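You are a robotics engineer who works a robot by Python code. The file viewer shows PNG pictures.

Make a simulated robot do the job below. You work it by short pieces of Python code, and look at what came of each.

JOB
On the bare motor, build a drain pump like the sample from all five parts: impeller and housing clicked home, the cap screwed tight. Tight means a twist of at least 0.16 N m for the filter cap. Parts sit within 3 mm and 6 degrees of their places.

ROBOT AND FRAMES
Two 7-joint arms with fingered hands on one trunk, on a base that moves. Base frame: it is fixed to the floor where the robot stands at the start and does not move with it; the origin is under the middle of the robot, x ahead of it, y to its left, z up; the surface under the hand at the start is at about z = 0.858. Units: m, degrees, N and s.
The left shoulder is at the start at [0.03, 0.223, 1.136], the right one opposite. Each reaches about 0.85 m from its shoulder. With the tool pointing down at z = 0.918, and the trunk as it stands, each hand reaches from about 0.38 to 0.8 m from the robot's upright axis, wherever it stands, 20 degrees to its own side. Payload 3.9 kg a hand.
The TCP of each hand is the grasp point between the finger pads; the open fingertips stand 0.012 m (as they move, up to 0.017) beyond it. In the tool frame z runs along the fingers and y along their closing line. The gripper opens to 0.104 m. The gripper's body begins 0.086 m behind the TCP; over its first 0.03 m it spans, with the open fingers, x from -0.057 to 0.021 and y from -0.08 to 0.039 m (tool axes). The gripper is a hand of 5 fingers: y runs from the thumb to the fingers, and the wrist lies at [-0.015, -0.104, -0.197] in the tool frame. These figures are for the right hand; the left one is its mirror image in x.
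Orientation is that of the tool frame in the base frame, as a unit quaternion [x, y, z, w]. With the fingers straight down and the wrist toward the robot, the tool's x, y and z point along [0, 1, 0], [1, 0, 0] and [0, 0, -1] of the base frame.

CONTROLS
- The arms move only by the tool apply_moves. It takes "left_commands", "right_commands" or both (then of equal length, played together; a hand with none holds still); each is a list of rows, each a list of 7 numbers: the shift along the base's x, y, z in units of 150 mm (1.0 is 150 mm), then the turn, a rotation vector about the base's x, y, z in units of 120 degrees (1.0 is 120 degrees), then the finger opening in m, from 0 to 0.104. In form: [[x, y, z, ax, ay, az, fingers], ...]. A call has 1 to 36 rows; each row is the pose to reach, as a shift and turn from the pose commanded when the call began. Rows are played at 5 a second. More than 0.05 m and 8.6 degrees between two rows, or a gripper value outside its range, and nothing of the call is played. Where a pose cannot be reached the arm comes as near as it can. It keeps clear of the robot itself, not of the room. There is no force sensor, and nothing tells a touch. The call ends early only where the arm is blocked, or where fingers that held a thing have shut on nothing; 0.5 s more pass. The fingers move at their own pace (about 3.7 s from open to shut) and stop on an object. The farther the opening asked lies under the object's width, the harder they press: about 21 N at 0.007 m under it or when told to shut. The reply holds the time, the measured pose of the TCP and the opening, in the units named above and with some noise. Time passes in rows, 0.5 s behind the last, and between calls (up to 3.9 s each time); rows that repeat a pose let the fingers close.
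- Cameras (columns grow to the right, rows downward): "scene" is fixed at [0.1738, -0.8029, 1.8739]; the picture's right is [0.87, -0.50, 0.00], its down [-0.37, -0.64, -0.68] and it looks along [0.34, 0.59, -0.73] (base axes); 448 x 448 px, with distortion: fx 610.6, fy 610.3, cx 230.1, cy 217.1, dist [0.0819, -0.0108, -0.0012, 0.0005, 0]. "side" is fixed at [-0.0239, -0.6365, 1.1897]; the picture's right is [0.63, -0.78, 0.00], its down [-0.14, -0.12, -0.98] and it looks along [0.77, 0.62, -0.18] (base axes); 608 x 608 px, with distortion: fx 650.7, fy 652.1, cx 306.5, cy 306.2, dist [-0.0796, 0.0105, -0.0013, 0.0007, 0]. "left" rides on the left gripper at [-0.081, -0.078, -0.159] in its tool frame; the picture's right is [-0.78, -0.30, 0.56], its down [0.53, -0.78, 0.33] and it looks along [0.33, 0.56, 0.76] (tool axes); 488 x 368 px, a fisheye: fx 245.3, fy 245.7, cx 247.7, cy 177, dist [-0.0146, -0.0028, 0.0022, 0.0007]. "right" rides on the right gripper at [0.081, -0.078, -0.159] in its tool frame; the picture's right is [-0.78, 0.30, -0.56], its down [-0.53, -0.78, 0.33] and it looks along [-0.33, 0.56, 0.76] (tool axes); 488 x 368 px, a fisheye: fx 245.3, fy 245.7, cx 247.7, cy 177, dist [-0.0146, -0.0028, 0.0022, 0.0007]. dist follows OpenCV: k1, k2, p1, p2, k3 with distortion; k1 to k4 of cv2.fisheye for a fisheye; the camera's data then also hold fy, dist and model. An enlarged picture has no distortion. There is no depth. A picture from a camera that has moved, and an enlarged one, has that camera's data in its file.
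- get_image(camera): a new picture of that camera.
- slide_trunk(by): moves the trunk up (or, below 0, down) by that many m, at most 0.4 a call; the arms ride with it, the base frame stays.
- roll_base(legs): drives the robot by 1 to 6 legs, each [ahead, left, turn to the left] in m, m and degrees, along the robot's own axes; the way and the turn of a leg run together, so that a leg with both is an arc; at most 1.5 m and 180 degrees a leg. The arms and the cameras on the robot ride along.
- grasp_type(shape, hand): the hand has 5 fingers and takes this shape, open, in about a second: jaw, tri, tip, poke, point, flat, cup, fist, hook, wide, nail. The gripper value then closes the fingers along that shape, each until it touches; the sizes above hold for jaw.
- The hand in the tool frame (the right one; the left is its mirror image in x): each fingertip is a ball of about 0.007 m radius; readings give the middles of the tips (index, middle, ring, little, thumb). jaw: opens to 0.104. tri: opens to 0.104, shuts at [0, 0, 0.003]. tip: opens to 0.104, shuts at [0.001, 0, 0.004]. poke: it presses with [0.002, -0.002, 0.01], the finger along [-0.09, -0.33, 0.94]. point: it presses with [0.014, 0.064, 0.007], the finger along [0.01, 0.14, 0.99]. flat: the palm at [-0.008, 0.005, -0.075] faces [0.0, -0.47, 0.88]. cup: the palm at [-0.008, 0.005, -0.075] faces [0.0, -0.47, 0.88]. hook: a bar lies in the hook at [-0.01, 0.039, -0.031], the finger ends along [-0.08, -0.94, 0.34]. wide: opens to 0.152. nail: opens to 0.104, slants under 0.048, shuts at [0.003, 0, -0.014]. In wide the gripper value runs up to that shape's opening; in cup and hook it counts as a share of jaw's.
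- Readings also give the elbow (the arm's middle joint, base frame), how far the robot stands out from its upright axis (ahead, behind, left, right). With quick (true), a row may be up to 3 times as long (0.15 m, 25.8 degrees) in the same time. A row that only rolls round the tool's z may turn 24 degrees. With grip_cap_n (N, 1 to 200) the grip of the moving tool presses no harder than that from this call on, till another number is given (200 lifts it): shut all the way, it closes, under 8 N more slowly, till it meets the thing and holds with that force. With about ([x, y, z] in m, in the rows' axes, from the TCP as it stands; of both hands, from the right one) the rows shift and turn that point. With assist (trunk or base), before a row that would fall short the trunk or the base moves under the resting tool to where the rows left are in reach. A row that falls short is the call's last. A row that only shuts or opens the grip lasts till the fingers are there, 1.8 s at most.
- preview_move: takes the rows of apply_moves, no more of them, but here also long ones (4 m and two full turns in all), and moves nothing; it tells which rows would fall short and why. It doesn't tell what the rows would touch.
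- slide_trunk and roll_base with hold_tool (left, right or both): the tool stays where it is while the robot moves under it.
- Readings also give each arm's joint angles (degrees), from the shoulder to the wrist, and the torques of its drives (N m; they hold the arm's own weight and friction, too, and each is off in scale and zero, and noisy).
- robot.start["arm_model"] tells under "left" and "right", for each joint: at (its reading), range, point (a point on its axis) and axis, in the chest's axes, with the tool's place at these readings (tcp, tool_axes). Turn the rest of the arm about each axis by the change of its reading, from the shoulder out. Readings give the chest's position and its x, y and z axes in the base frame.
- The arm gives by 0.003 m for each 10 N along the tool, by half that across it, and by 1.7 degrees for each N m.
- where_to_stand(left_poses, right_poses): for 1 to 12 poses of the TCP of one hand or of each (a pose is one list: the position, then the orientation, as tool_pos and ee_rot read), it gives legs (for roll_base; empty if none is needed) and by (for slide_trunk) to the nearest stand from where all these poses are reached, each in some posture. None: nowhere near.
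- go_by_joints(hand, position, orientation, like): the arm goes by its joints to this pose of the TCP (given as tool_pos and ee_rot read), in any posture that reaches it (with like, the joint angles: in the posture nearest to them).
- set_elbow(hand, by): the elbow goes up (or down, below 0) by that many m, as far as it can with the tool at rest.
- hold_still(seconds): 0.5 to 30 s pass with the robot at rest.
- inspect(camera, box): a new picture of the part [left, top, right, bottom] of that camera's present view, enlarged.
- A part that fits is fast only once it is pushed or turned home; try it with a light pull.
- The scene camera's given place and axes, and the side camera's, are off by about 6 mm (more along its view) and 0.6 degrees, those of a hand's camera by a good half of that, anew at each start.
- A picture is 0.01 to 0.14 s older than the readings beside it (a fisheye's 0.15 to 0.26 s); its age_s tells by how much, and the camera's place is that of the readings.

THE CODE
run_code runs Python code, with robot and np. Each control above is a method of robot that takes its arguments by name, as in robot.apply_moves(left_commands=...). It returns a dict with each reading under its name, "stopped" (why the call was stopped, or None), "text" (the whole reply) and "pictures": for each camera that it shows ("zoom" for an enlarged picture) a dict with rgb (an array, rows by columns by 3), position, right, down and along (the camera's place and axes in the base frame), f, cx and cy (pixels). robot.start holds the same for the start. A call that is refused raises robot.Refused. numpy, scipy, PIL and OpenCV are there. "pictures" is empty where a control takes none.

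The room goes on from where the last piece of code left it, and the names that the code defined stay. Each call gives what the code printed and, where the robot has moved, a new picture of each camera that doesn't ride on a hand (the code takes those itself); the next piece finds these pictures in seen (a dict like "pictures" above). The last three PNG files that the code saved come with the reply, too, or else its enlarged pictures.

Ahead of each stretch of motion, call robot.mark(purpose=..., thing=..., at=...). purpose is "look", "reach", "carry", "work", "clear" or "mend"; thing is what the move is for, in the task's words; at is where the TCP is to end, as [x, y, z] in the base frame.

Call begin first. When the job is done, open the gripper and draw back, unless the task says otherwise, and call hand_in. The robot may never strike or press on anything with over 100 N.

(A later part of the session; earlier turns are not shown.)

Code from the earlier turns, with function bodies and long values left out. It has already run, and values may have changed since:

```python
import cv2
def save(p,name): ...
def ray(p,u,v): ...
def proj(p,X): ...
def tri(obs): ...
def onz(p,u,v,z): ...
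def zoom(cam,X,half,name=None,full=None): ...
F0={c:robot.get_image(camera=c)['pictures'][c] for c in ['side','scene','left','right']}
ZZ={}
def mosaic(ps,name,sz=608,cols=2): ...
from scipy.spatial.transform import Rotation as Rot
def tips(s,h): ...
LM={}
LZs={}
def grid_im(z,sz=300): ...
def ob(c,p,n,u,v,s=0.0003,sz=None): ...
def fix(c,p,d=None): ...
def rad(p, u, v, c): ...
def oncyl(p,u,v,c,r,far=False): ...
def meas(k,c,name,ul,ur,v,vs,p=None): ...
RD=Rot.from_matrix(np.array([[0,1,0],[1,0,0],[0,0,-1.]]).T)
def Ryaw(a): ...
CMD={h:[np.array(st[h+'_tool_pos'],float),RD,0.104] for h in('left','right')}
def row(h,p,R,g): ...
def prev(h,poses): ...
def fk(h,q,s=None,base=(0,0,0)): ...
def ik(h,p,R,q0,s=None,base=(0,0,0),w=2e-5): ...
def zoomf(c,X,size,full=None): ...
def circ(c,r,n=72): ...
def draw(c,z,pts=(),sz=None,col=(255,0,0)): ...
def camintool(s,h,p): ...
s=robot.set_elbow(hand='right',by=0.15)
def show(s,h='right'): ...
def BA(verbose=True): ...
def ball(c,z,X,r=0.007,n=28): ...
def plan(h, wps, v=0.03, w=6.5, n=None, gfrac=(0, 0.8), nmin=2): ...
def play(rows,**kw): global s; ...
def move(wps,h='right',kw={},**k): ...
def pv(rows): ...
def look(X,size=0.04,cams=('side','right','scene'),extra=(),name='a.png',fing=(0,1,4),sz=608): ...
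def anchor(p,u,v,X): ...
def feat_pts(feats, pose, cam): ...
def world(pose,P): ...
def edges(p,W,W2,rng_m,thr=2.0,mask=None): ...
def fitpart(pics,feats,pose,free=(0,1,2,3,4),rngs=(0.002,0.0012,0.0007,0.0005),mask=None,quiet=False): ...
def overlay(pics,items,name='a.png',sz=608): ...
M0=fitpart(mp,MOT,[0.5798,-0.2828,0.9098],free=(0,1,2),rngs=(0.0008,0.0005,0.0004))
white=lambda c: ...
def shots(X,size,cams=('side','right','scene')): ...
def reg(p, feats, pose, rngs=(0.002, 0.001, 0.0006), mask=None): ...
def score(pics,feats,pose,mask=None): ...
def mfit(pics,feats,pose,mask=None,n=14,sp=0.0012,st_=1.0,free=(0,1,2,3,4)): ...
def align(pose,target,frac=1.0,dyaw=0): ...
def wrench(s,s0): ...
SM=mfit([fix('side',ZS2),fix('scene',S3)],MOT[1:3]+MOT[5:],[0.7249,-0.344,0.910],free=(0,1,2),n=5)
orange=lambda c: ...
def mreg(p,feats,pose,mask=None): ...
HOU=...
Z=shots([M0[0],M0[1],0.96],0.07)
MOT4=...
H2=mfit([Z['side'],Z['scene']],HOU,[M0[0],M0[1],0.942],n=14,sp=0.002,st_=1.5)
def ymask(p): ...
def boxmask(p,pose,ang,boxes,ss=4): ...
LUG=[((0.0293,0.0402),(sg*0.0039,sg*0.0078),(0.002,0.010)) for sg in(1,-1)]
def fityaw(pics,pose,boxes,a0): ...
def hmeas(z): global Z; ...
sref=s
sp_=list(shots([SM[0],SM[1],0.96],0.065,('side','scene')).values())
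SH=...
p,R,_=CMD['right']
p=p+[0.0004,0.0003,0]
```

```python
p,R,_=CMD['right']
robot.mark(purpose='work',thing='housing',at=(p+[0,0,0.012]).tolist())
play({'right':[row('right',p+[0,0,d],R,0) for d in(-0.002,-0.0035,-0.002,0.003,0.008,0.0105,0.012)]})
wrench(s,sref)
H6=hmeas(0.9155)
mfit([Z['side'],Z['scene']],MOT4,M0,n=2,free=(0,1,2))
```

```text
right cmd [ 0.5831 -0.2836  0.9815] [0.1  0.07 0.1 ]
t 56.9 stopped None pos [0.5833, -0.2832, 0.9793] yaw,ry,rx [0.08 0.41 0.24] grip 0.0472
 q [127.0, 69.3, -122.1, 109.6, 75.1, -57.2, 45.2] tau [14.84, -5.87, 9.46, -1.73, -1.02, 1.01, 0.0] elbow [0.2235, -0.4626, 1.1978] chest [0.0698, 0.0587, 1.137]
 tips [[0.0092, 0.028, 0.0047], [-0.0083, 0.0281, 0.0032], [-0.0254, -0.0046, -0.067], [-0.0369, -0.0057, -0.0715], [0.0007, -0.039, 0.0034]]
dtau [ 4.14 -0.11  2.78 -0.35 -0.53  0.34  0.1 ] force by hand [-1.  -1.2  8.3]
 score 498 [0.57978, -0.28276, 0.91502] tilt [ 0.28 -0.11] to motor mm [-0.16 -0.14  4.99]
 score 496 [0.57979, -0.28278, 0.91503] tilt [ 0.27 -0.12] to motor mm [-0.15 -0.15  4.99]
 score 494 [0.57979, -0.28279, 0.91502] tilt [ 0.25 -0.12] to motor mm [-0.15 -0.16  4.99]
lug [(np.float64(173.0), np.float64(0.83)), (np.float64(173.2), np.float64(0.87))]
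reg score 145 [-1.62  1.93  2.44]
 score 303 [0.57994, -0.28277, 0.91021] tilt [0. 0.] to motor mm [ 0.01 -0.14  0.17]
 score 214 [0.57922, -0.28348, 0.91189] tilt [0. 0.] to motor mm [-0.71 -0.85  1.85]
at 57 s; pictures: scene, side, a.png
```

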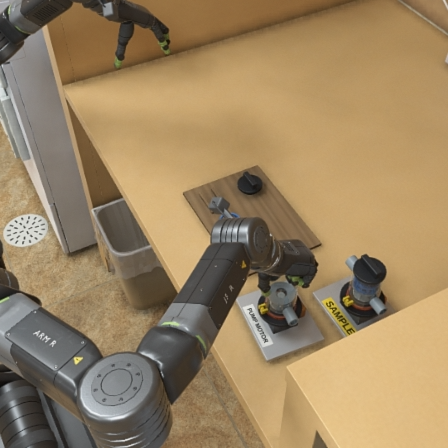

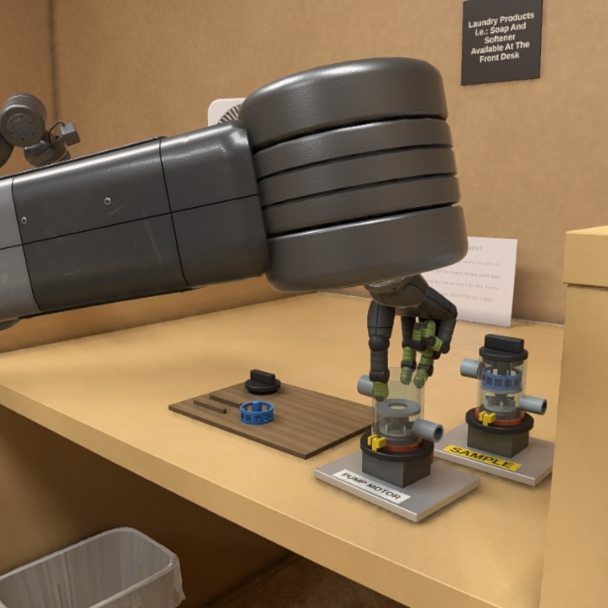

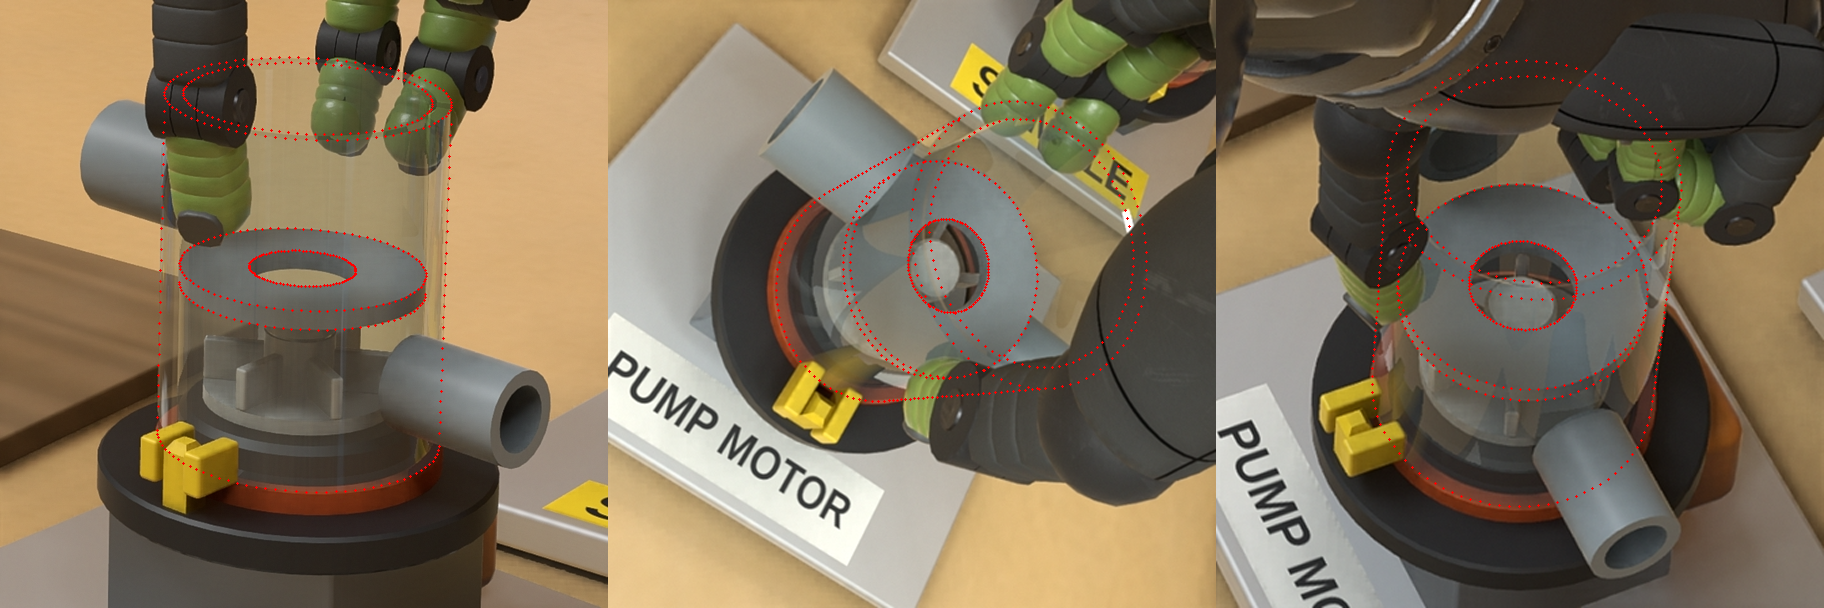

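```python
BAS=[('c',0.0239,0.0,'near'),('c',0.0239,0.018,'all'),('c',0.0208,0.018,'all'),('c',0.0239,0.014,'near'),('c',0.0239,0.004,'near')]
blue=lambda c:(c[:,2]>1.35*c[:,0])
bp=list(shots([0.6179,-0.0292,0.88],0.04,('side','scene')).values())
B0=mfit([bp[0],fix('scene',ZZ['scene','basket'])],BAS,[0.6179,-0.0292,0.8666],mask=blue,n=3,sp=0.0005)
p,R,_=CMD['right']
robot.mark(purpose='clear',thing='housing',at=(p+[0,0,0.04]).tolist())
play({'right':[row('right',p-[0,0,0.002],R,0.0),row('right',p-[0,0,0.002],R,0.074)]})
p,R,_=CMD['right']
Rb=Rot.from_euler('y',-5,degrees=True)*RD
gp=np.array([B0[0]-0.001,B0[1],0.8985])
rows={'right':plan('right',[(p+[0,0.001,0.036],R,0.074),([0.595,-0.20,1.02],Rot.from_euler('y',-2,degrees=True)*RD,0.019),(gp+[-0.002,-0.015,0.055],Rb,None),(gp+[0,0,0.02],Rb,None),(gp,Rb,None)],v=0.026)}
print(len(rows['right']))
if pv(rows):
    robot.mark(purpose='reach',thing='filter basket',at=gp.tolist())
    play(rows)
Zr=look(B0[:3]+[0,0,0.025],0.04)
```

```text
score 389 [0.61818, -0.02902, 0.86655] tilt [ 0.09 -0.1 ] to motor mm [ 38.25 253.6  -43.48]
 score 389 [0.61818, -0.02902, 0.86655] tilt [ 0.09 -0.09] to motor mm [ 38.25 253.61 -43.48]
 score 389 [0.61818, -0.02902, 0.86655] tilt [ 0.09 -0.09] to motor mm [ 38.25 253.61 -43.48]
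right cmd [ 0.5831 -0.2836  0.9795] [0.1  0.07 0.1 ]
t 58.6 stopped None pos [0.5839, -0.2836, 0.9796] yaw,ry,rx [0.08 0.16 0.16] grip 0.0755
 q [126.8, 69.3, -122.0, 109.5, 75.0, -57.1, 45.2] tau [10.24, -5.64, 6.35, -1.06, -0.49, 0.49, -0.07] elbow [0.2231, -0.4626, 1.1991] chest [0.0689, 0.0583, 1.1372]
 tips [[0.0093, 0.0446, 0.0038], [-0.009, 0.0441, 0.0041], [-0.0244, -0.0072, -0.0551], [-0.0371, -0.0085, -0.0646], [0.0001, -0.045, 0.0028]]
19
['every row is in reach']
right cmd [ 0.6172 -0.029   0.8985] [ 0. -5.  0.]
t 63.5 stopped None pos [0.6163, -0.0287, 0.9006] yaw,ry,rx [-0.25 -4.86 -0.17] grip 0.0191
 q [110.6, 28.4, -119.3, 107.2, 51.7, -61.6, 95.2] tau [15.31, -0.27, 5.58, -1.12, -0.83, 0.01, -0.1] elbow [0.3931, -0.3025, 1.2107] chest [0.0705, 0.06, 1.1373]
 tips [[0.0093, 0.0176, 0.0037], [-0.0089, 0.016, 0.0038], [-0.0255, -0.0069, -0.0557], [-0.0372, -0.0082, -0.0619], [0.0004, -0.0178, 0.0039]]
at 63 s; pictures: scene, side, a.png
```

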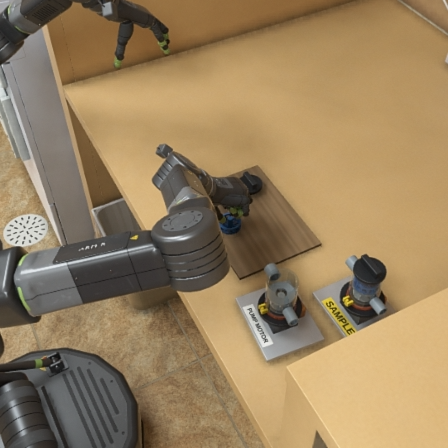

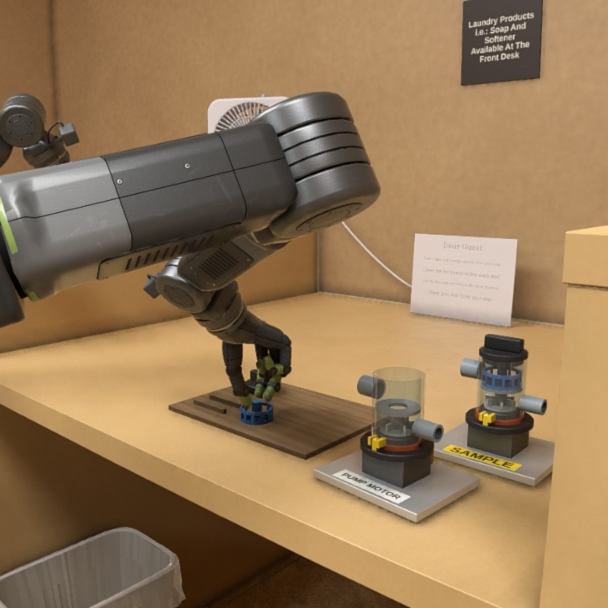

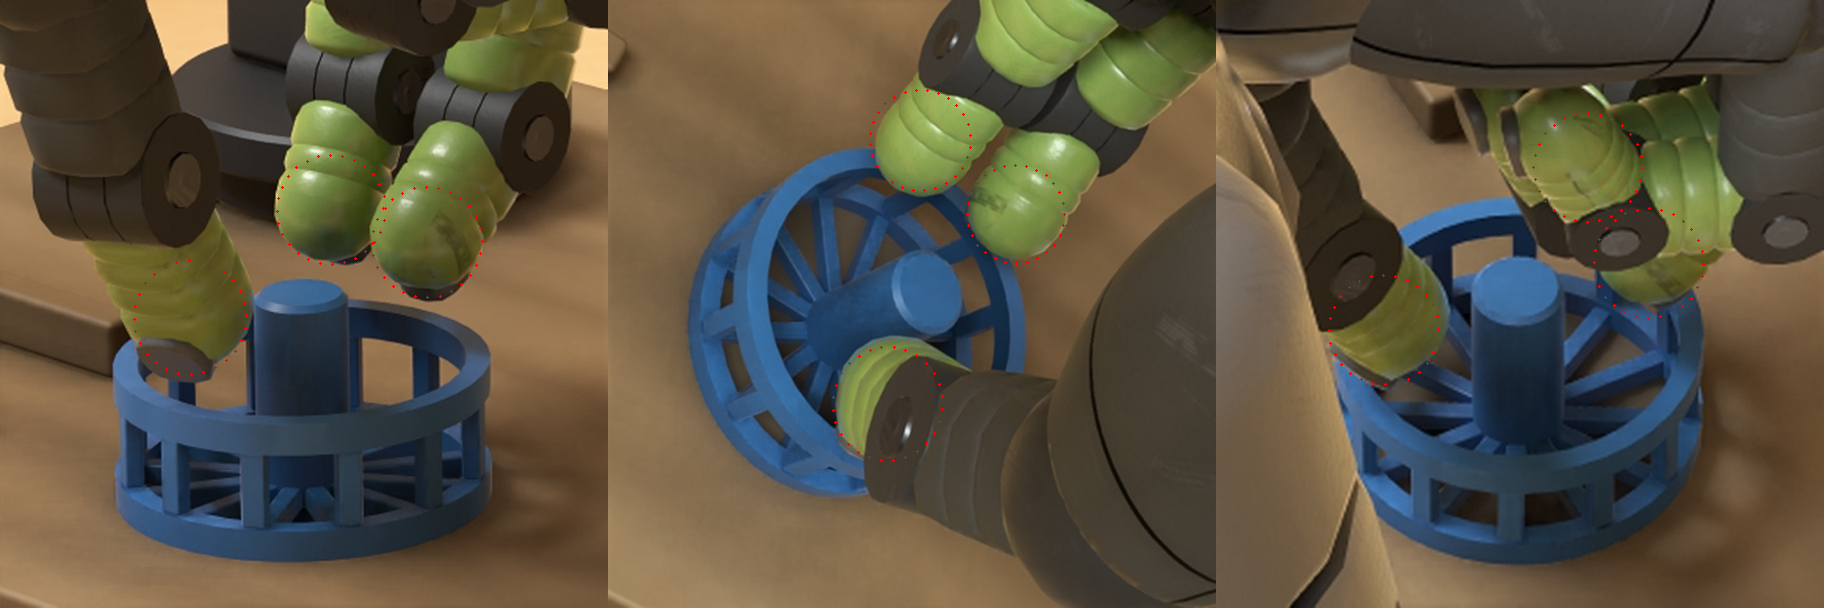

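```python
sd=fix('side',Zr['side']); sc_=fix('scene',Zr['scene']); rt=mreg(fix('right',Zr['right']),BAS,B0,mask=blue); k=488/608
print(tri([(sd,329,208),(rt,(924-608)*k,146*k)]),tri([(sd,427,238),(rt,(1018-608)*k,213*k)]),tri([(sd,190,313),(rt,(893-608)*k,400*k),(sc_,(1390-1216)*448/608,322*448/608)]))
print(tips(s,'right')[[0,1,4]])
def ony(p,u,v,y):
    o,d=ray(p,u,v); return o+d*(y-o[1])/d[1]
print('mid knuckle',ony(sd,537,137,-0.0376-0.0075),'thumb knuckle',ony(sd,183,180,-0.0283-0.009),tri([(sd,183,180),(sc_,(1352-1216)*448/608,277*448/608)]))
```

```text
reg score 209 [-0.57  2.49  2.15]
(array([ 0.6346, -0.0188,  0.8984]), [np.float64(0.1), np.float64(0.1)]) (array([ 0.6337, -0.0366,  0.8983]), [np.float64(0.1), np.float64(0.1)]) (array([ 0.6001, -0.0273,  0.8953]), [np.float64(0.2), np.float64(0.0), np.float64(0.2)])
[[ 0.6342 -0.0195  0.8984]
 [ 0.6325 -0.0377  0.8982]
 [ 0.5989 -0.0282  0.8952]]
mid knuckle [ 0.6455 -0.0451  0.9104] thumb knuckle [ 0.5888 -0.0373  0.9175] (array([ 0.5905, -0.0356,  0.9168]), [np.float64(0.1), np.float64(0.1)])
at 63 s; pictures: none, as the robot has not moved
```

```python
p,R,_=CMD['right']
Rb=Rot.from_euler('y',-2,degrees=True)*RD
gp=p+[0.0002,-0.001,-0.0073]
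robot.mark(purpose='reach',thing='filter basket',at=gp.tolist())
play({'right':[row('right',p+[0,-0.0005,-0.002],Rot.from_euler('y',-3.5,degrees=True)*RD,0.014),row('right',p+[0,-0.001,-0.005],Rb,0.014),row('right',gp,Rb,0.014),row('right',gp,Rb,0.0),row('right',gp,Rb,0.0)]},grip_cap_n=6)
Z=shots(B0[:3]+[0,0,0.02],0.04)
B1=mfit([Z['side'],Z['scene']],BAS,B0,mask=blue,n=8)
overlay(list(Z.values()),[(BAS,B1)])
```

```text
right cmd [ 0.6174 -0.03    0.8912] [ 0. -2.  0.]
t 65.8 stopped None pos [0.6187, -0.0307, 0.8919] yaw,ry,rx [-0.16 -1.86 -0.08] grip 0.0041
 q [109.7, 28.1, -119.1, 104.6, 55.4, -60.1, 91.8] tau [15.54, -0.66, 5.71, -0.93, -0.75, -0.11, -0.03] elbow [0.3976, -0.3021, 1.2067] chest [0.0705, 0.0601, 1.1373]
 tips [[0.0093, 0.009, 0.004], [-0.0082, 0.0089, 0.0043], [-0.0243, -0.0071, -0.0615], [-0.0363, -0.0073, -0.0681], [-0.0003, -0.0099, 0.0035]]
 score 375 [0.6208, -0.02872, 0.86702] tilt [1.25 0.04] to motor mm [ 40.87 253.91 -43.01]
 score 244 [0.61753, -0.032, 0.86879] tilt [ 1.2  -0.24] to motor mm [ 37.6  250.63 -41.24]
 score 244 [0.61752, -0.032, 0.86878] tilt [ 1.18 -0.21] to motor mm [ 37.59 250.62 -41.25]
at 66 s; pictures: scene, side, a.png
```

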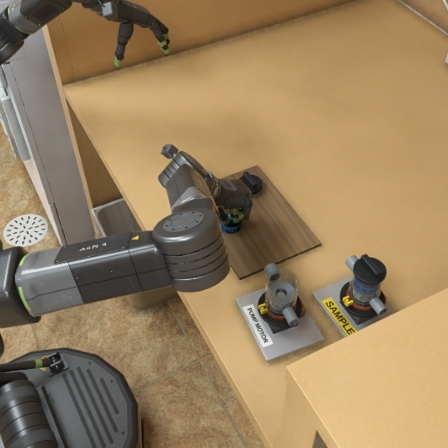

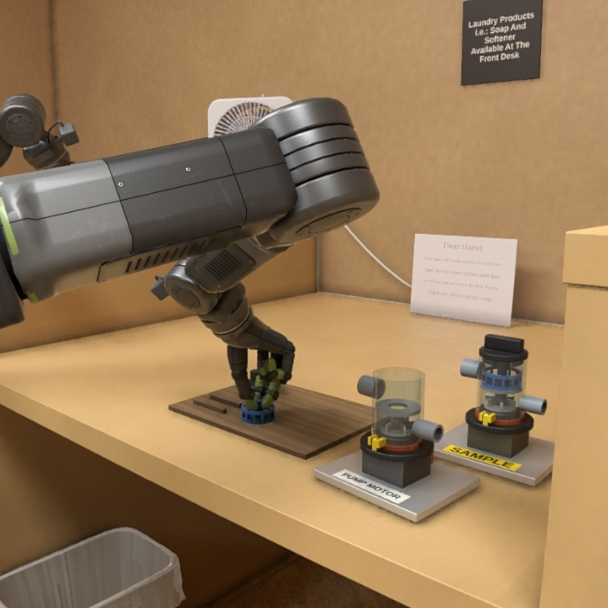

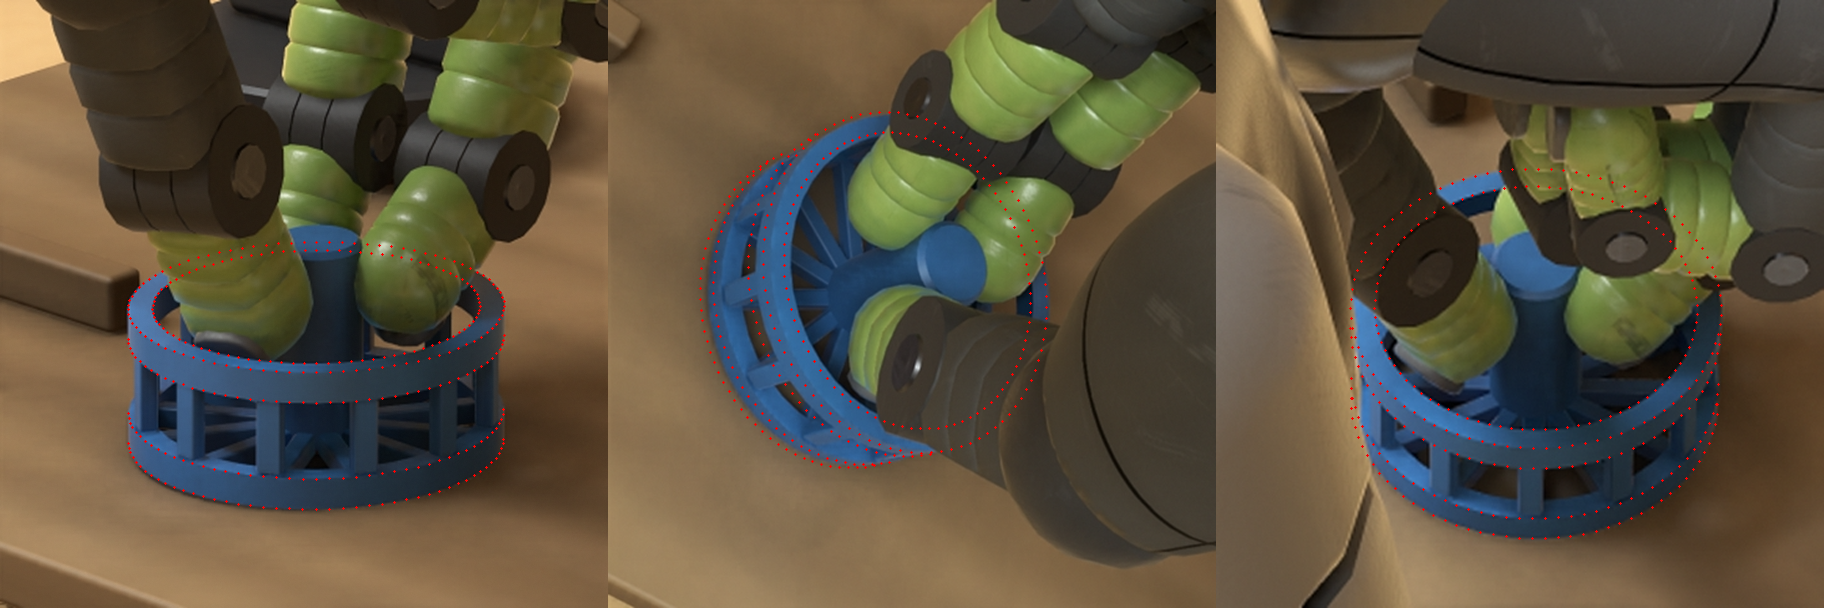

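```python
HT=world(H6,np.array([[0,0,0.074]]))[0]; print(HT)
AX=np.array([0.5797,-0.2829])
p0,R0_,_=CMD['right']
Bc=B1.copy();Bc[3:]=0
tg,R=align(Bc,[*AX,0.9955])
rows={'right':plan('right',[(p0+[0,-0.003,0.04],R,None),([0.600,-0.13,1.015],R,None),(tg+[0.003,0.025,0.013],R,None),(tg,R,None)],v=0.026)}
if pv(rows):
    robot.mark(purpose='carry',thing='filter basket',at=(tg-[0,0,0.033]).tolist())
    play(rows)
Z=shots([*AX,0.995],0.05)
B2=mfit([Z['side'],Z['scene']],BAS,[*AX,0.995],mask=blue,n=20,sp=0.002,st_=3)
overlay(list(Z.values()),[(BAS,B2),(HOU,H6)])
```

```text
[ 0.5796 -0.2831  0.989 ]
['every row is in reach']
right cmd [ 0.5763 -0.2842  1.0197] [ 0. -2.  0.]
t 69.9 stopped None pos [0.5754, -0.2859, 1.018] yaw,ry,rx [-0.16 -1.86  0.08] grip 0.004
 q [131.0, 71.4, -119.4, 111.7, 76.5, -61.7, 44.2] tau [9.79, -6.05, 6.34, -0.97, -0.6, 0.45, -0.03] elbow [0.2121, -0.4663, 1.2008] chest [0.0686, 0.0605, 1.14]
 tips [[0.0093, 0.009, 0.004], [-0.0082, 0.0089, 0.0043], [-0.0245, -0.005, -0.0655], [-0.0375, -0.0048, -0.0698], [-0.0003, -0.0099, 0.0035]]
 score 278 [0.57957, -0.28122, 0.99294] tilt [ 2.14 -0.25] to motor mm [-0.36  1.4  82.91]
 score 260 [0.58209, -0.27953, 0.99203] tilt [ 2.27 -0.03] to motor mm [ 2.16  3.09 82.  ]
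 score 249 [0.57855, -0.28071, 0.98889] tilt [1.89 0.08] to motor mm [-1.39  1.92 78.86]
at 70 s; pictures: scene, side, a.png
```

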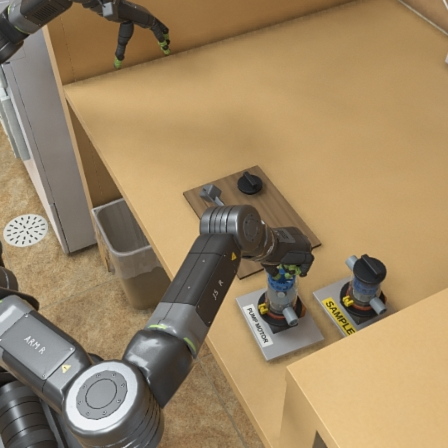

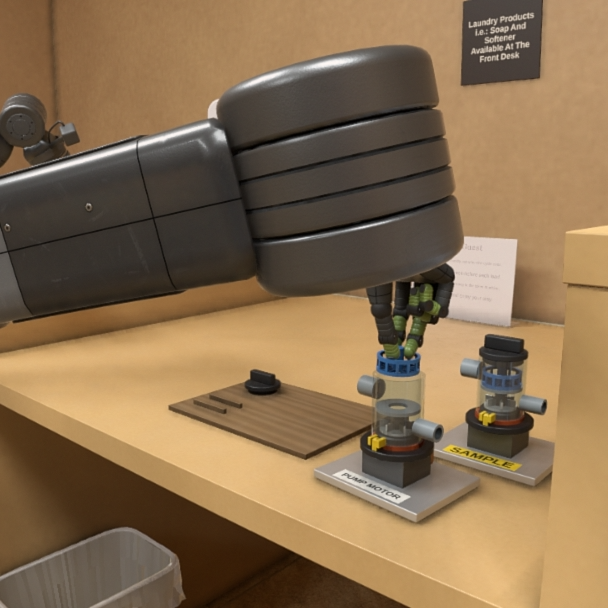

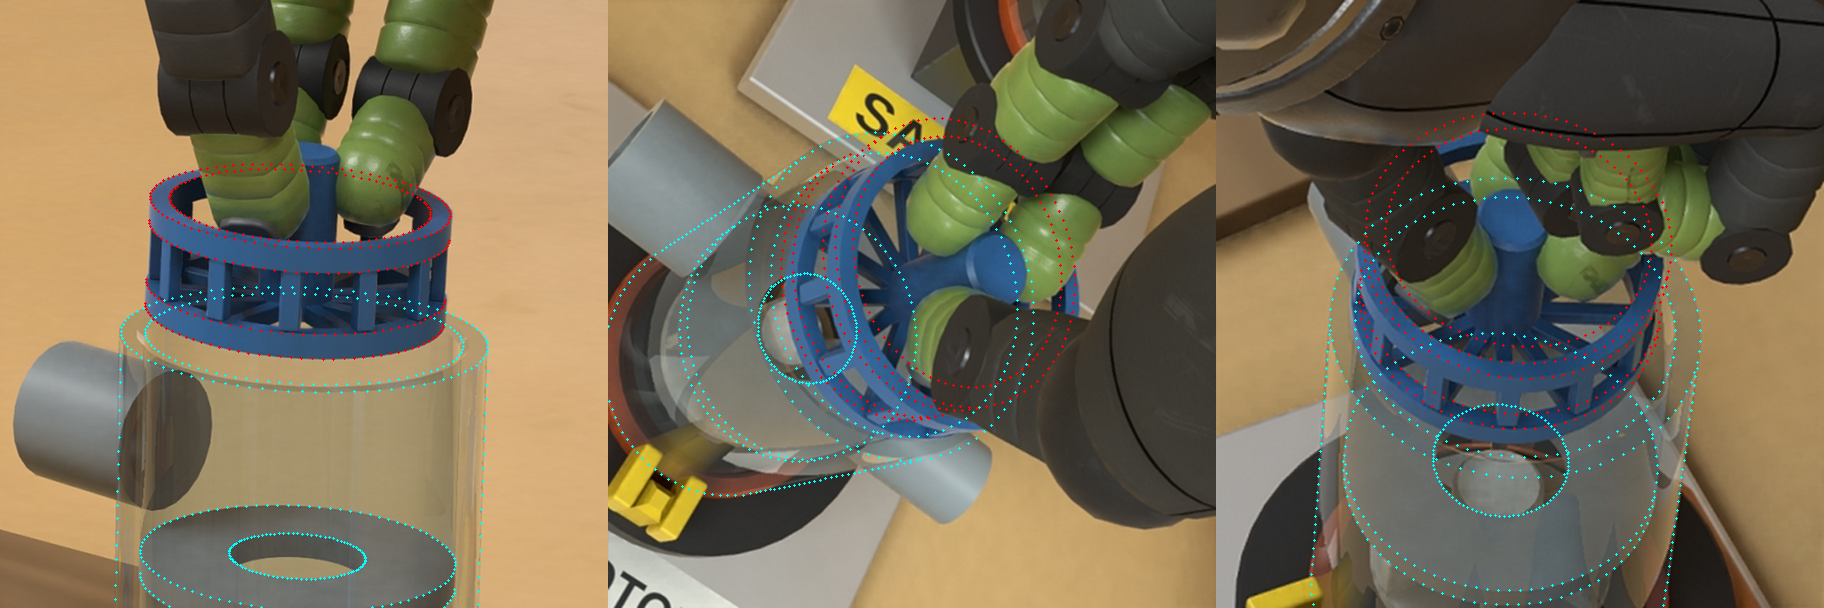

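```python
def rayfit(pics,feats,pose,mask=None,ds=np.arange(-0.008,0.0081,0.002)):
    d=pose[:3]-pics[0]['position'];d/=np.linalg.norm(d);out=[]
    for t in ds:
        q=pose.copy();q[:3]+=t*d
        q=fitpart(pics,feats,q,rngs=(0.001,0.0006,0.0005),mask=mask,quiet=True);out.append((score(pics,feats,q,mask),q))
    out.sort(key=lambda a:-a[0])
    for sc,q in out[:3]: print(' score %.0f'%sc,np.round(q[:3],5).tolist(),'tilt',np.round(np.degrees(q[3:]),2),'to axis mm',np.round((q[:2]-AX)*1000,2))
    return out[0][1]
Z['right']=mreg(Z['right'],HOU,H6)
B2=rayfit([Z['side'],Z['scene'],Z['right']],BAS,B2,mask=blue)
overlay(list(Z.values()),[(BAS,B2),(HOU,H6)])
sd=Z['side'];sc_=Z['scene'];rt=Z['right'];k=488/608
print('thumb knuckle',tri([(sd,277,82),(sc_,(1439-1216)*448/608,238*448/608)])[0]-B2[:3],'mid knuckle',ony(sd,454,111,-0.2845-0.0082-0.0075)-B2[:3])
print(tips(s,'right')-B2[:3])
```

```text
reg score 194 [-0.61 -0.04  1.67]
 score 571 [0.57634, -0.28351, 0.99406] tilt [ 1.96 -0.34] to axis mm [-3.36 -0.61]
 score 569 [0.57631, -0.28352, 0.99408] tilt [ 1.98 -0.35] to axis mm [-3.39 -0.62]
 score 387 [0.57685, -0.28311, 0.9939] tilt [ 2.01 -0.39] to axis mm [-2.85 -0.21]
thumb knuckle [-0.0197 -0.0077  0.0426] mid knuckle [ 0.0195 -0.0167  0.0321]
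[[ 0.0082  0.0069  0.0202]
 [ 0.0081 -0.0106  0.0199]
 [-0.0081 -0.027   0.0892]
 [-0.0081 -0.04    0.0935]
 [-0.0107 -0.0027  0.0201]]
at 70 s; pictures: a.png
```

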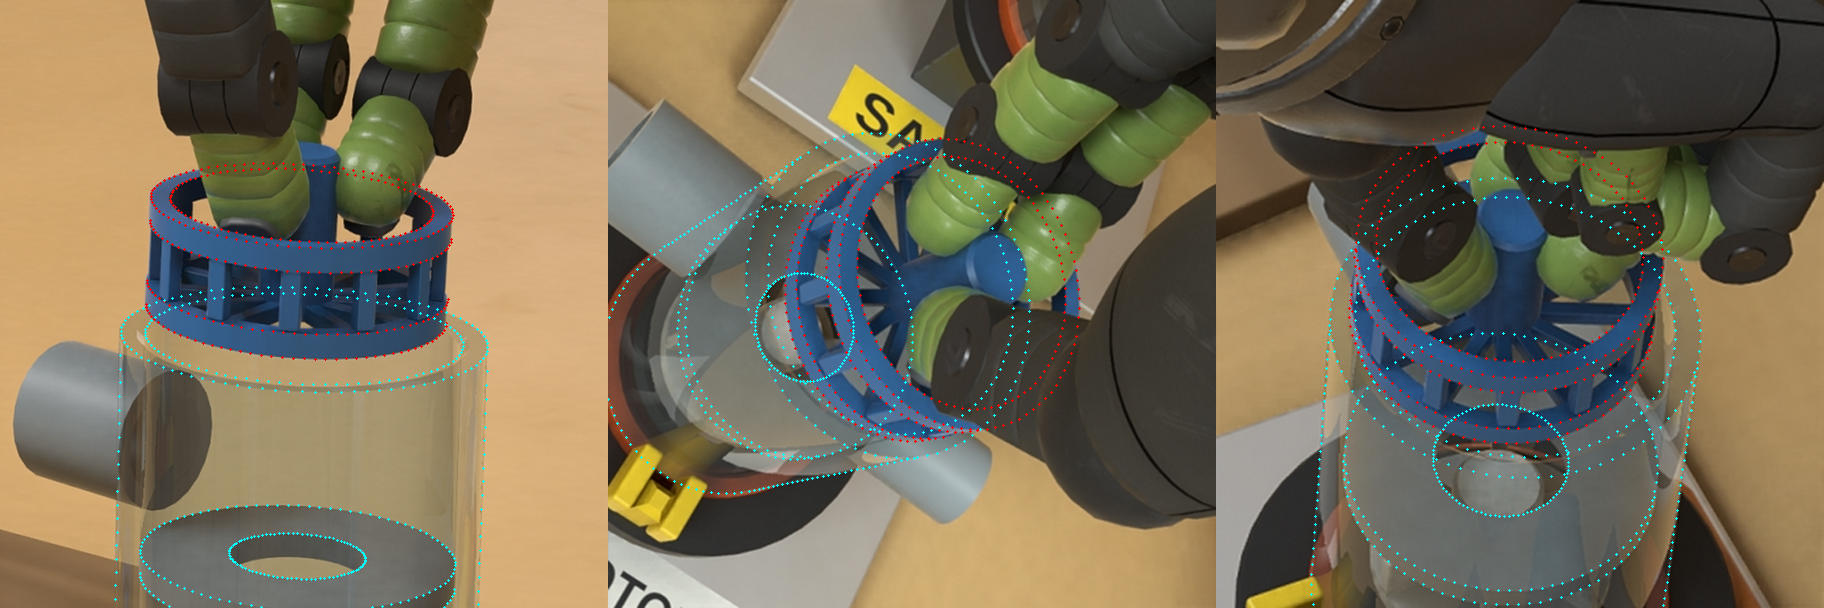

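```python
p,R=align(B2,[*AX,0.9925])
robot.mark(purpose='carry',thing='filter basket',at=(p-[0,0,0.026]).tolist())
sref=s
play({'right':[row('right',p-[0,0,d],R,0) for d in(-0.0005,0.0005,0.003,0.007,0.012,0.018,0.023,0.026)]})
wrench(s,sref)
Z=shots([*AX,0.98],0.05)
Z['right']=mreg(Z['right'],HOU,H6)
blue2=lambda c:(c[:,2]>1.15*c[:,0])
B3=mfit([Z['side'],Z['scene'],Z['right']],BAS,[*AX,0.967],mask=blue2,n=10)
overlay(list(Z.values()),[(BAS,B3)])
```

```text
right cmd [ 0.5798 -0.2827  0.9921] [ 0.01 -1.66 -1.96]
t 72.0 stopped None pos [0.5801, -0.2833, 0.9913] yaw,ry,rx [-0.19 -1.86 -1.87] grip 0.0047
 q [127.2, 70.4, -120.3, 112.1, 71.5, -59.3, 47.1] tau [10.39, -6.18, 6.43, -1.36, -0.76, 0.77, -0.03] elbow [0.2219, -0.4672, 1.1988] chest [0.0682, 0.0604, 1.1397]
 tips [[0.009, 0.0078, 0.0036], [-0.0098, 0.008, 0.0027], [-0.0245, -0.0037, -0.0652], [-0.0375, -0.0048, -0.0698], [0.0016, -0.0099, 0.0031]]
dtau [ 0.6  -0.13  0.09 -0.39 -0.16  0.32  0.  ] force by hand [ 1.9  0.3 -0. ]
reg score 123 [0.19 0.81 2.39]
 score 288 [0.58004, -0.28196, 0.96927] tilt [ 3.4  -3.14] to motor mm [ 0.11  0.67 59.24]
 score 234 [0.57927, -0.28258, 0.96923] tilt [ 1.26 -1.17] to motor mm [-0.67  0.05 59.2 ]
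 score 228 [0.57945, -0.28053, 0.96792] tilt [ 2.78 -0.07] to motor mm [-0.48  2.09 57.89]
at 72 s; pictures: scene, side, a.png
```

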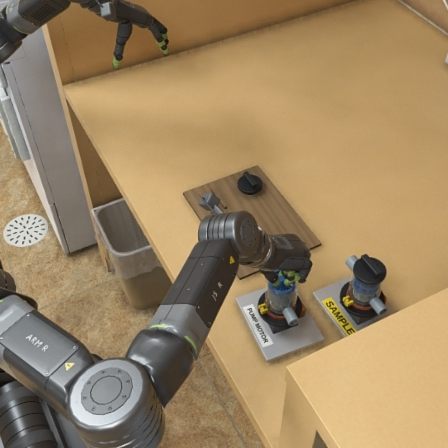

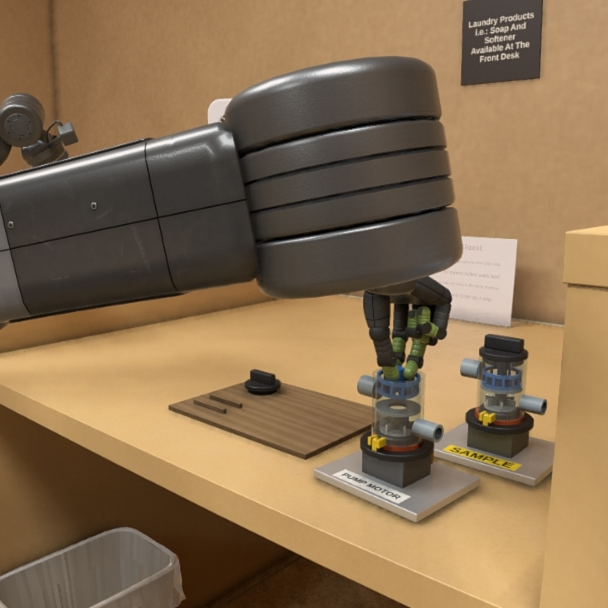

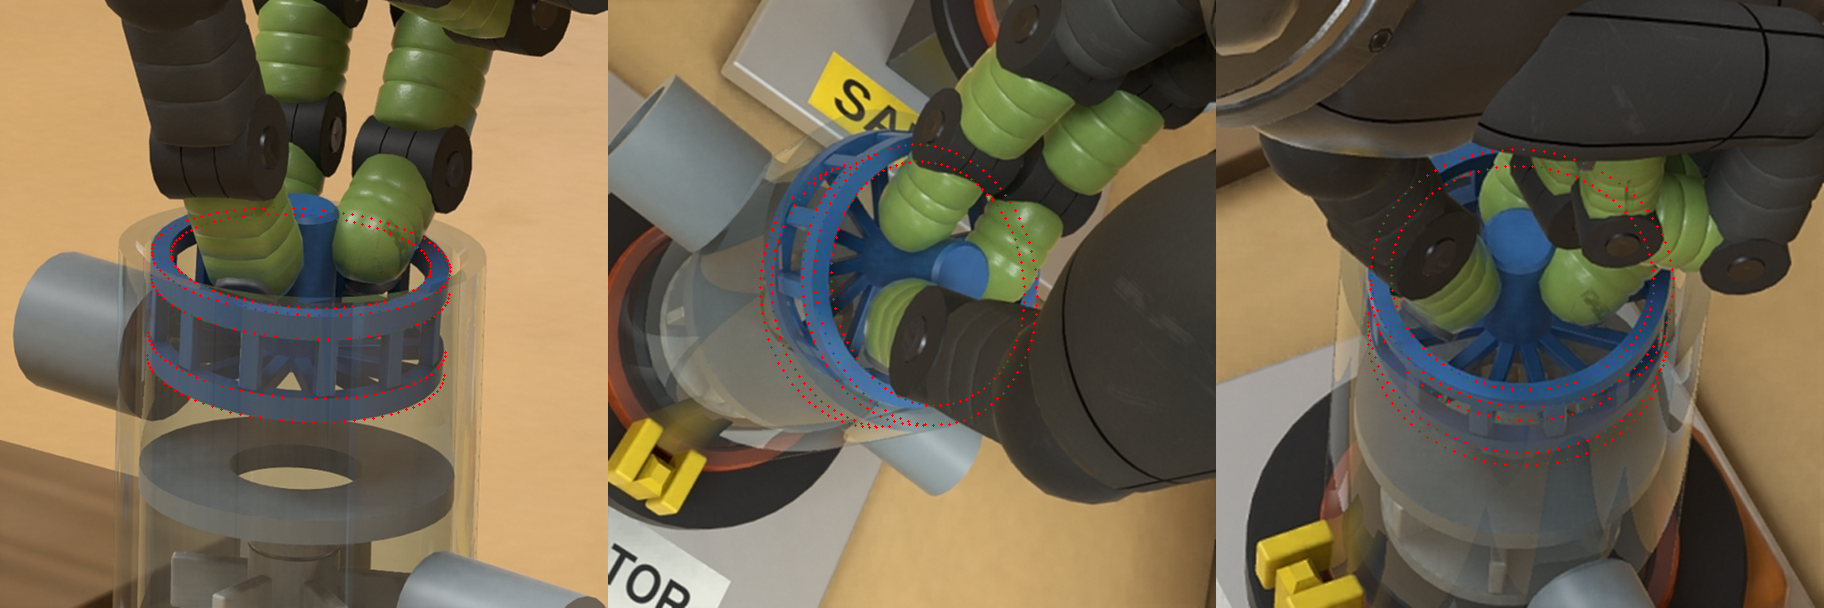

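```python
B3=rayfit([Z['side'],Z['scene']],BAS,B3,mask=blue2,ds=np.arange(-0.002,0.0061,0.001))
B3=mfit([Z['side'],Z['scene'],Z['right']],BAS,B3,mask=blue2,n=8,sp=0.0007)
Zc=shots([*AX,0.98],0.034)
Zc['right']['position']=Z['right']['position']
overlay(list(Zc.values()),[(BAS,B3),(HOU[:2],H6)],'a.png')
overlay(list(Zc.values()),[],'b.png')
```

```text
score 260 [0.57905, -0.28218, 0.97024] tilt [ 4.53 -4.33] to axis mm [-0.65  0.72]
 score 260 [0.57921, -0.2821, 0.9702] tilt [ 4.53 -4.38] to axis mm [-0.49  0.8 ]
 score 258 [0.58043, -0.2814, 0.96971] tilt [ 4.47 -4.28] to axis mm [0.73 1.5 ]
 score 336 [0.58123, -0.28019, 0.97078] tilt [ 5.48 -6.94] to motor mm [ 1.29  2.44 60.75]
 score 329 [0.58027, -0.28147, 0.9697] tilt [ 4.39 -4.16] to motor mm [ 0.34  1.16 59.67]
 score 326 [0.58058, -0.2813, 0.96968] tilt [ 4.48 -4.35] to motor mm [ 0.65  1.33 59.64]
at 72 s; pictures: a.png, b.png
```

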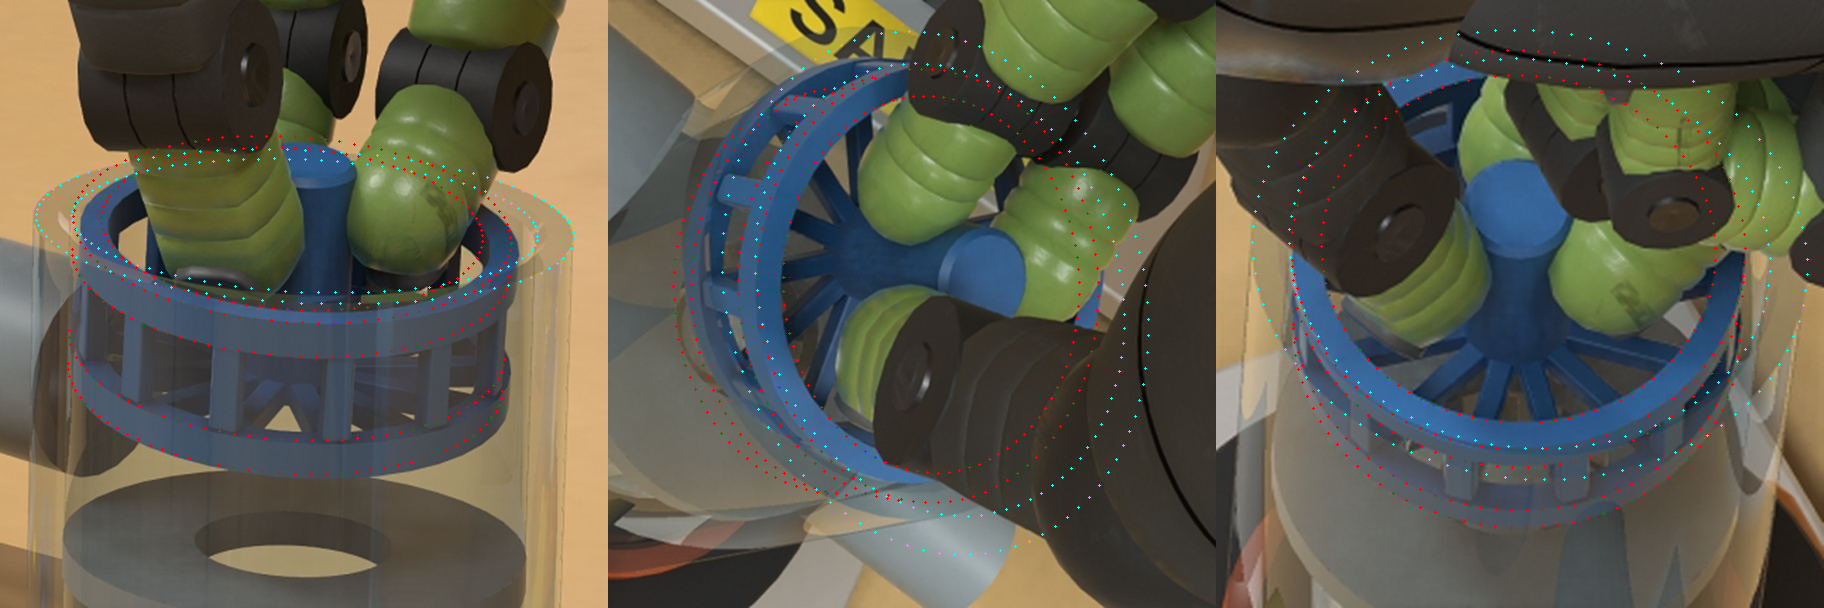

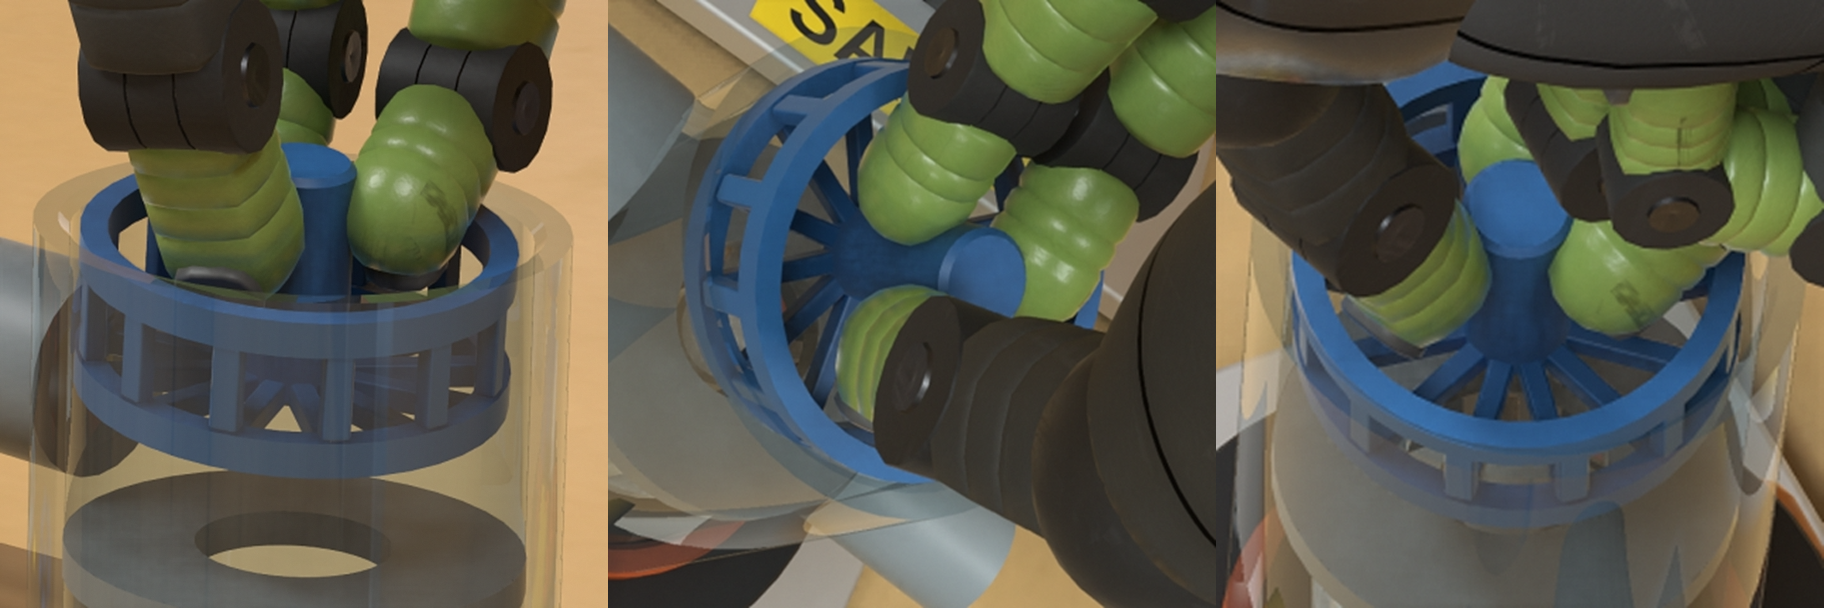

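```python
sd,rt,sc_=Zc['side'],Zc['right'],Zc['scene'];k=488/608;k2=448/608
print(tri([(sd,311,162),(sc_,301*k2,203*k2)]),tri([(sd,311,162),(rt,379*k,277*k),(sc_,301*k2,203*k2)]))
BAS2=BAS+[('c',0.005,0.027,'all')]
B3=mfit([sd,sc_,rt],BAS2,[0.5815,-0.2805,0.9712,np.radians(7),np.radians(-8)],mask=blue2,n=30,sp=0.0008,st_=2.5)
B3b=mfit([sd,sc_],BAS2,B3,mask=blue2,n=10,sp=0.0005,st_=1)
overlay([sd,rt,sc_],[(BAS2,B3b),(HOU[:2],H6)],'a.png')
for h in(0,0.004,0.014,0.018):
    W=world(B3b,circ([0,0,h],0.0239)); r=np.hypot(*(W[:,:2]-HT[:2]).T); i=np.argmax(r); print(h,r[i],W[i],np.degrees(np.arctan2(*(W[i,:2]-HT[:2])[::-1])))
```

```text
(array([ 0.5787, -0.2831,  0.9967]), [np.float64(1.2), np.float64(1.2)]) (array([ 0.5785, -0.283 ,  0.9966]), [np.float64(1.3), np.float64(0.4), np.float64(1.2)])
 score 382 [0.5813, -0.28019, 0.97093] tilt [ 5.42 -7.31] to motor mm [ 1.37  2.43 60.9 ]
 score 381 [0.58133, -0.28014, 0.97069] tilt [ 5.21 -7.  ] to motor mm [ 1.4   2.49 60.66]
 score 381 [0.58124, -0.27992, 0.97058] tilt [ 5.72 -6.6 ] to motor mm [ 1.3   2.71 60.55]
 score 309 [0.58112, -0.27975, 0.9703] tilt [ 5.72 -5.99] to motor mm [ 1.19  2.88 60.27]
 score 308 [0.58118, -0.27981, 0.97034] tilt [ 5.62 -6.18] to motor mm [ 1.25  2.82 60.31]
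 score 308 [0.58115, -0.27978, 0.97035] tilt [ 5.7  -6.11] to motor mm [ 1.22  2.85 60.31]
0 0.027383982005256068 [ 0.5891 -0.2574  0.9734] 69.71098634188597
0.004 0.026875311724358475 [ 0.5867 -0.2572  0.9772] 74.68647263643057
0.014 0.025780503655116003 [ 0.5775 -0.2574  0.9863] 94.83233067419079
0.018 0.025487810811409023 [ 0.571  -0.2591  0.9895] 109.81404964765319
at 72 s; pictures: a.png
```

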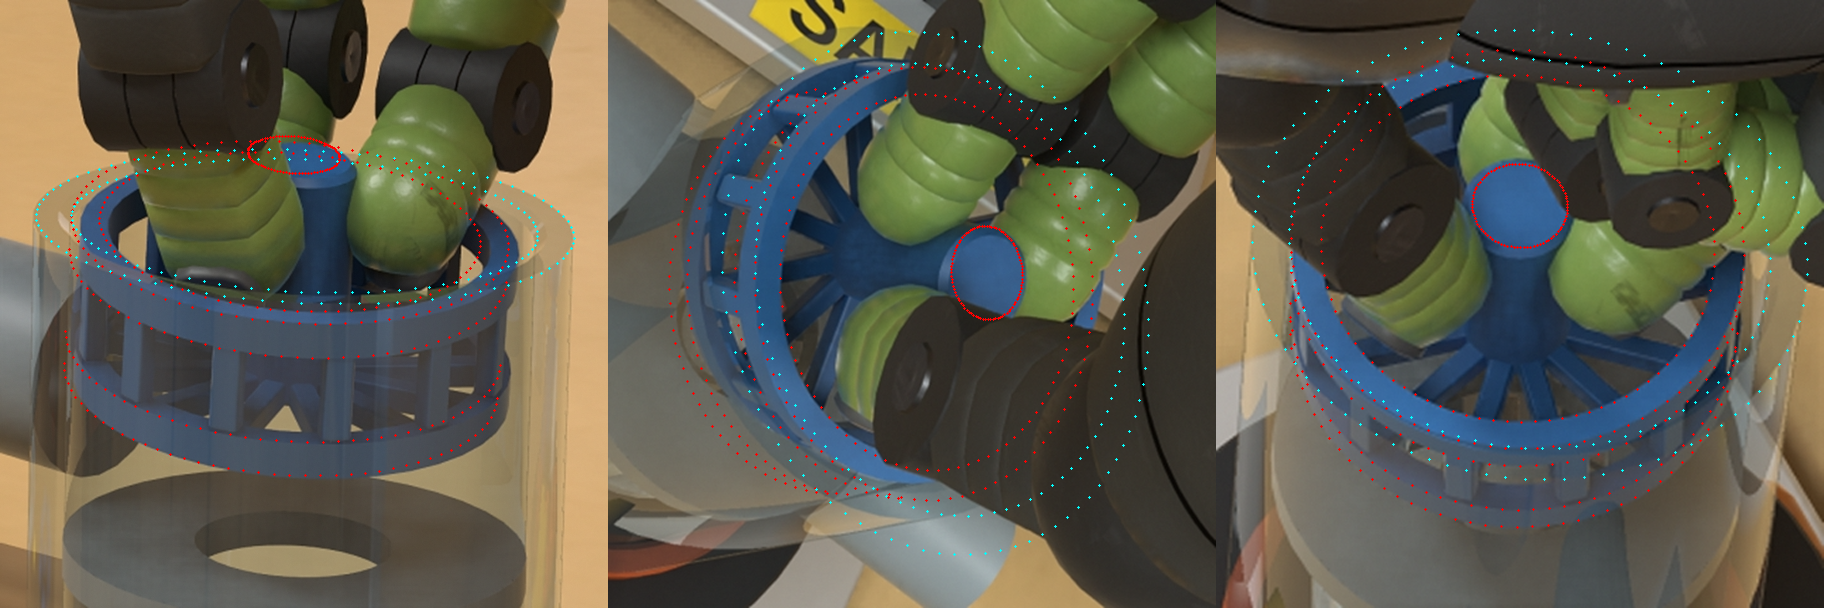

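```python
def shift(a,b):
    A=cv2.cvtColor(np.asarray(a).astype(np.uint8),cv2.COLOR_RGB2GRAY).astype(np.float32);B=cv2.cvtColor(np.asarray(b).astype(np.uint8),cv2.COLOR_RGB2GRAY).astype(np.float32)
    return cv2.phaseCorrelate(A,B,cv2.createHanningWindow(A.shape[::-1],cv2.CV_32F))
NEW={}
for c in('scene','side'):
    for k_ in ['bFL','bBR','pFR','pBR','cab','pFL','bFR']:
        z=zoom(c,LM[k_],20,full=F0[c]); NEW[c,k_]=z
        (dx,dy),r=shift(LZs[c,k_]['rgb'],z['rgb']); print(c,k_,round(dx,2),round(dy,2),round(r,2),'deg',np.round(np.degrees([dx/z['f'],dy/z['f']]),3),z['cx']-LZs[c,k_]['cx'],z['position'])
```

```text
scene bFL 0.0 -0.03 0.48 deg [ 0. -0.] 0.0 [ 0.1738 -0.8029  1.8739]
scene bBR 0.03 0.0 0.37 deg [0. 0.] 0.0 [ 0.1738 -0.8029  1.8739]
scene pFR -0.04 0.01 0.88 deg [-0.  0.] 0.0 [ 0.1738 -0.8029  1.8739]
scene pBR -0.03 0.01 0.88 deg [-0.  0.] 0.0 [ 0.1738 -0.8029  1.8739]
scene cab -0.05 -0.24 0.58 deg [-0.    -0.002] 0.0 [ 0.1738 -0.8029  1.8739]
scene pFL 0.03 -0.04 0.91 deg [ 0. -0.] 0.0 [ 0.1738 -0.8029  1.8739]
scene bFR -0.13 -0.0 0.26 deg [-0.001 -0.   ] 0.0 [ 0.1738 -0.8029  1.8739]
side bFL 0.4 0.51 0.95 deg [0.002 0.003] 0.0 [-0.0239 -0.6365  1.1897]
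side bBR -75.43 32.46 0.03 deg [-0.442  0.19 ] 0.0 [-0.0239 -0.6365  1.1897]
side pFR 0.42 0.44 0.92 deg [0.002 0.003] 0.0 [-0.0239 -0.6365  1.1897]
side pBR 0.54 0.46 1.0 deg [0.003 0.003] 0.0 [-0.0239 -0.6365  1.1897]
side cab 0.49 0.59 0.66 deg [0.003 0.004] 0.0 [-0.0239 -0.6365  1.1897]
side pFL 0.49 0.51 0.83 deg [0.003 0.003] 0.0 [-0.0239 -0.6365  1.1897]
side bFR 0.59 0.36 0.33 deg [0.003 0.002] 0.0 [-0.0239 -0.6365  1.1897]
at 72 s; pictures: 403_zoom.png, 404_zoom.png, 405_zoom.png
```

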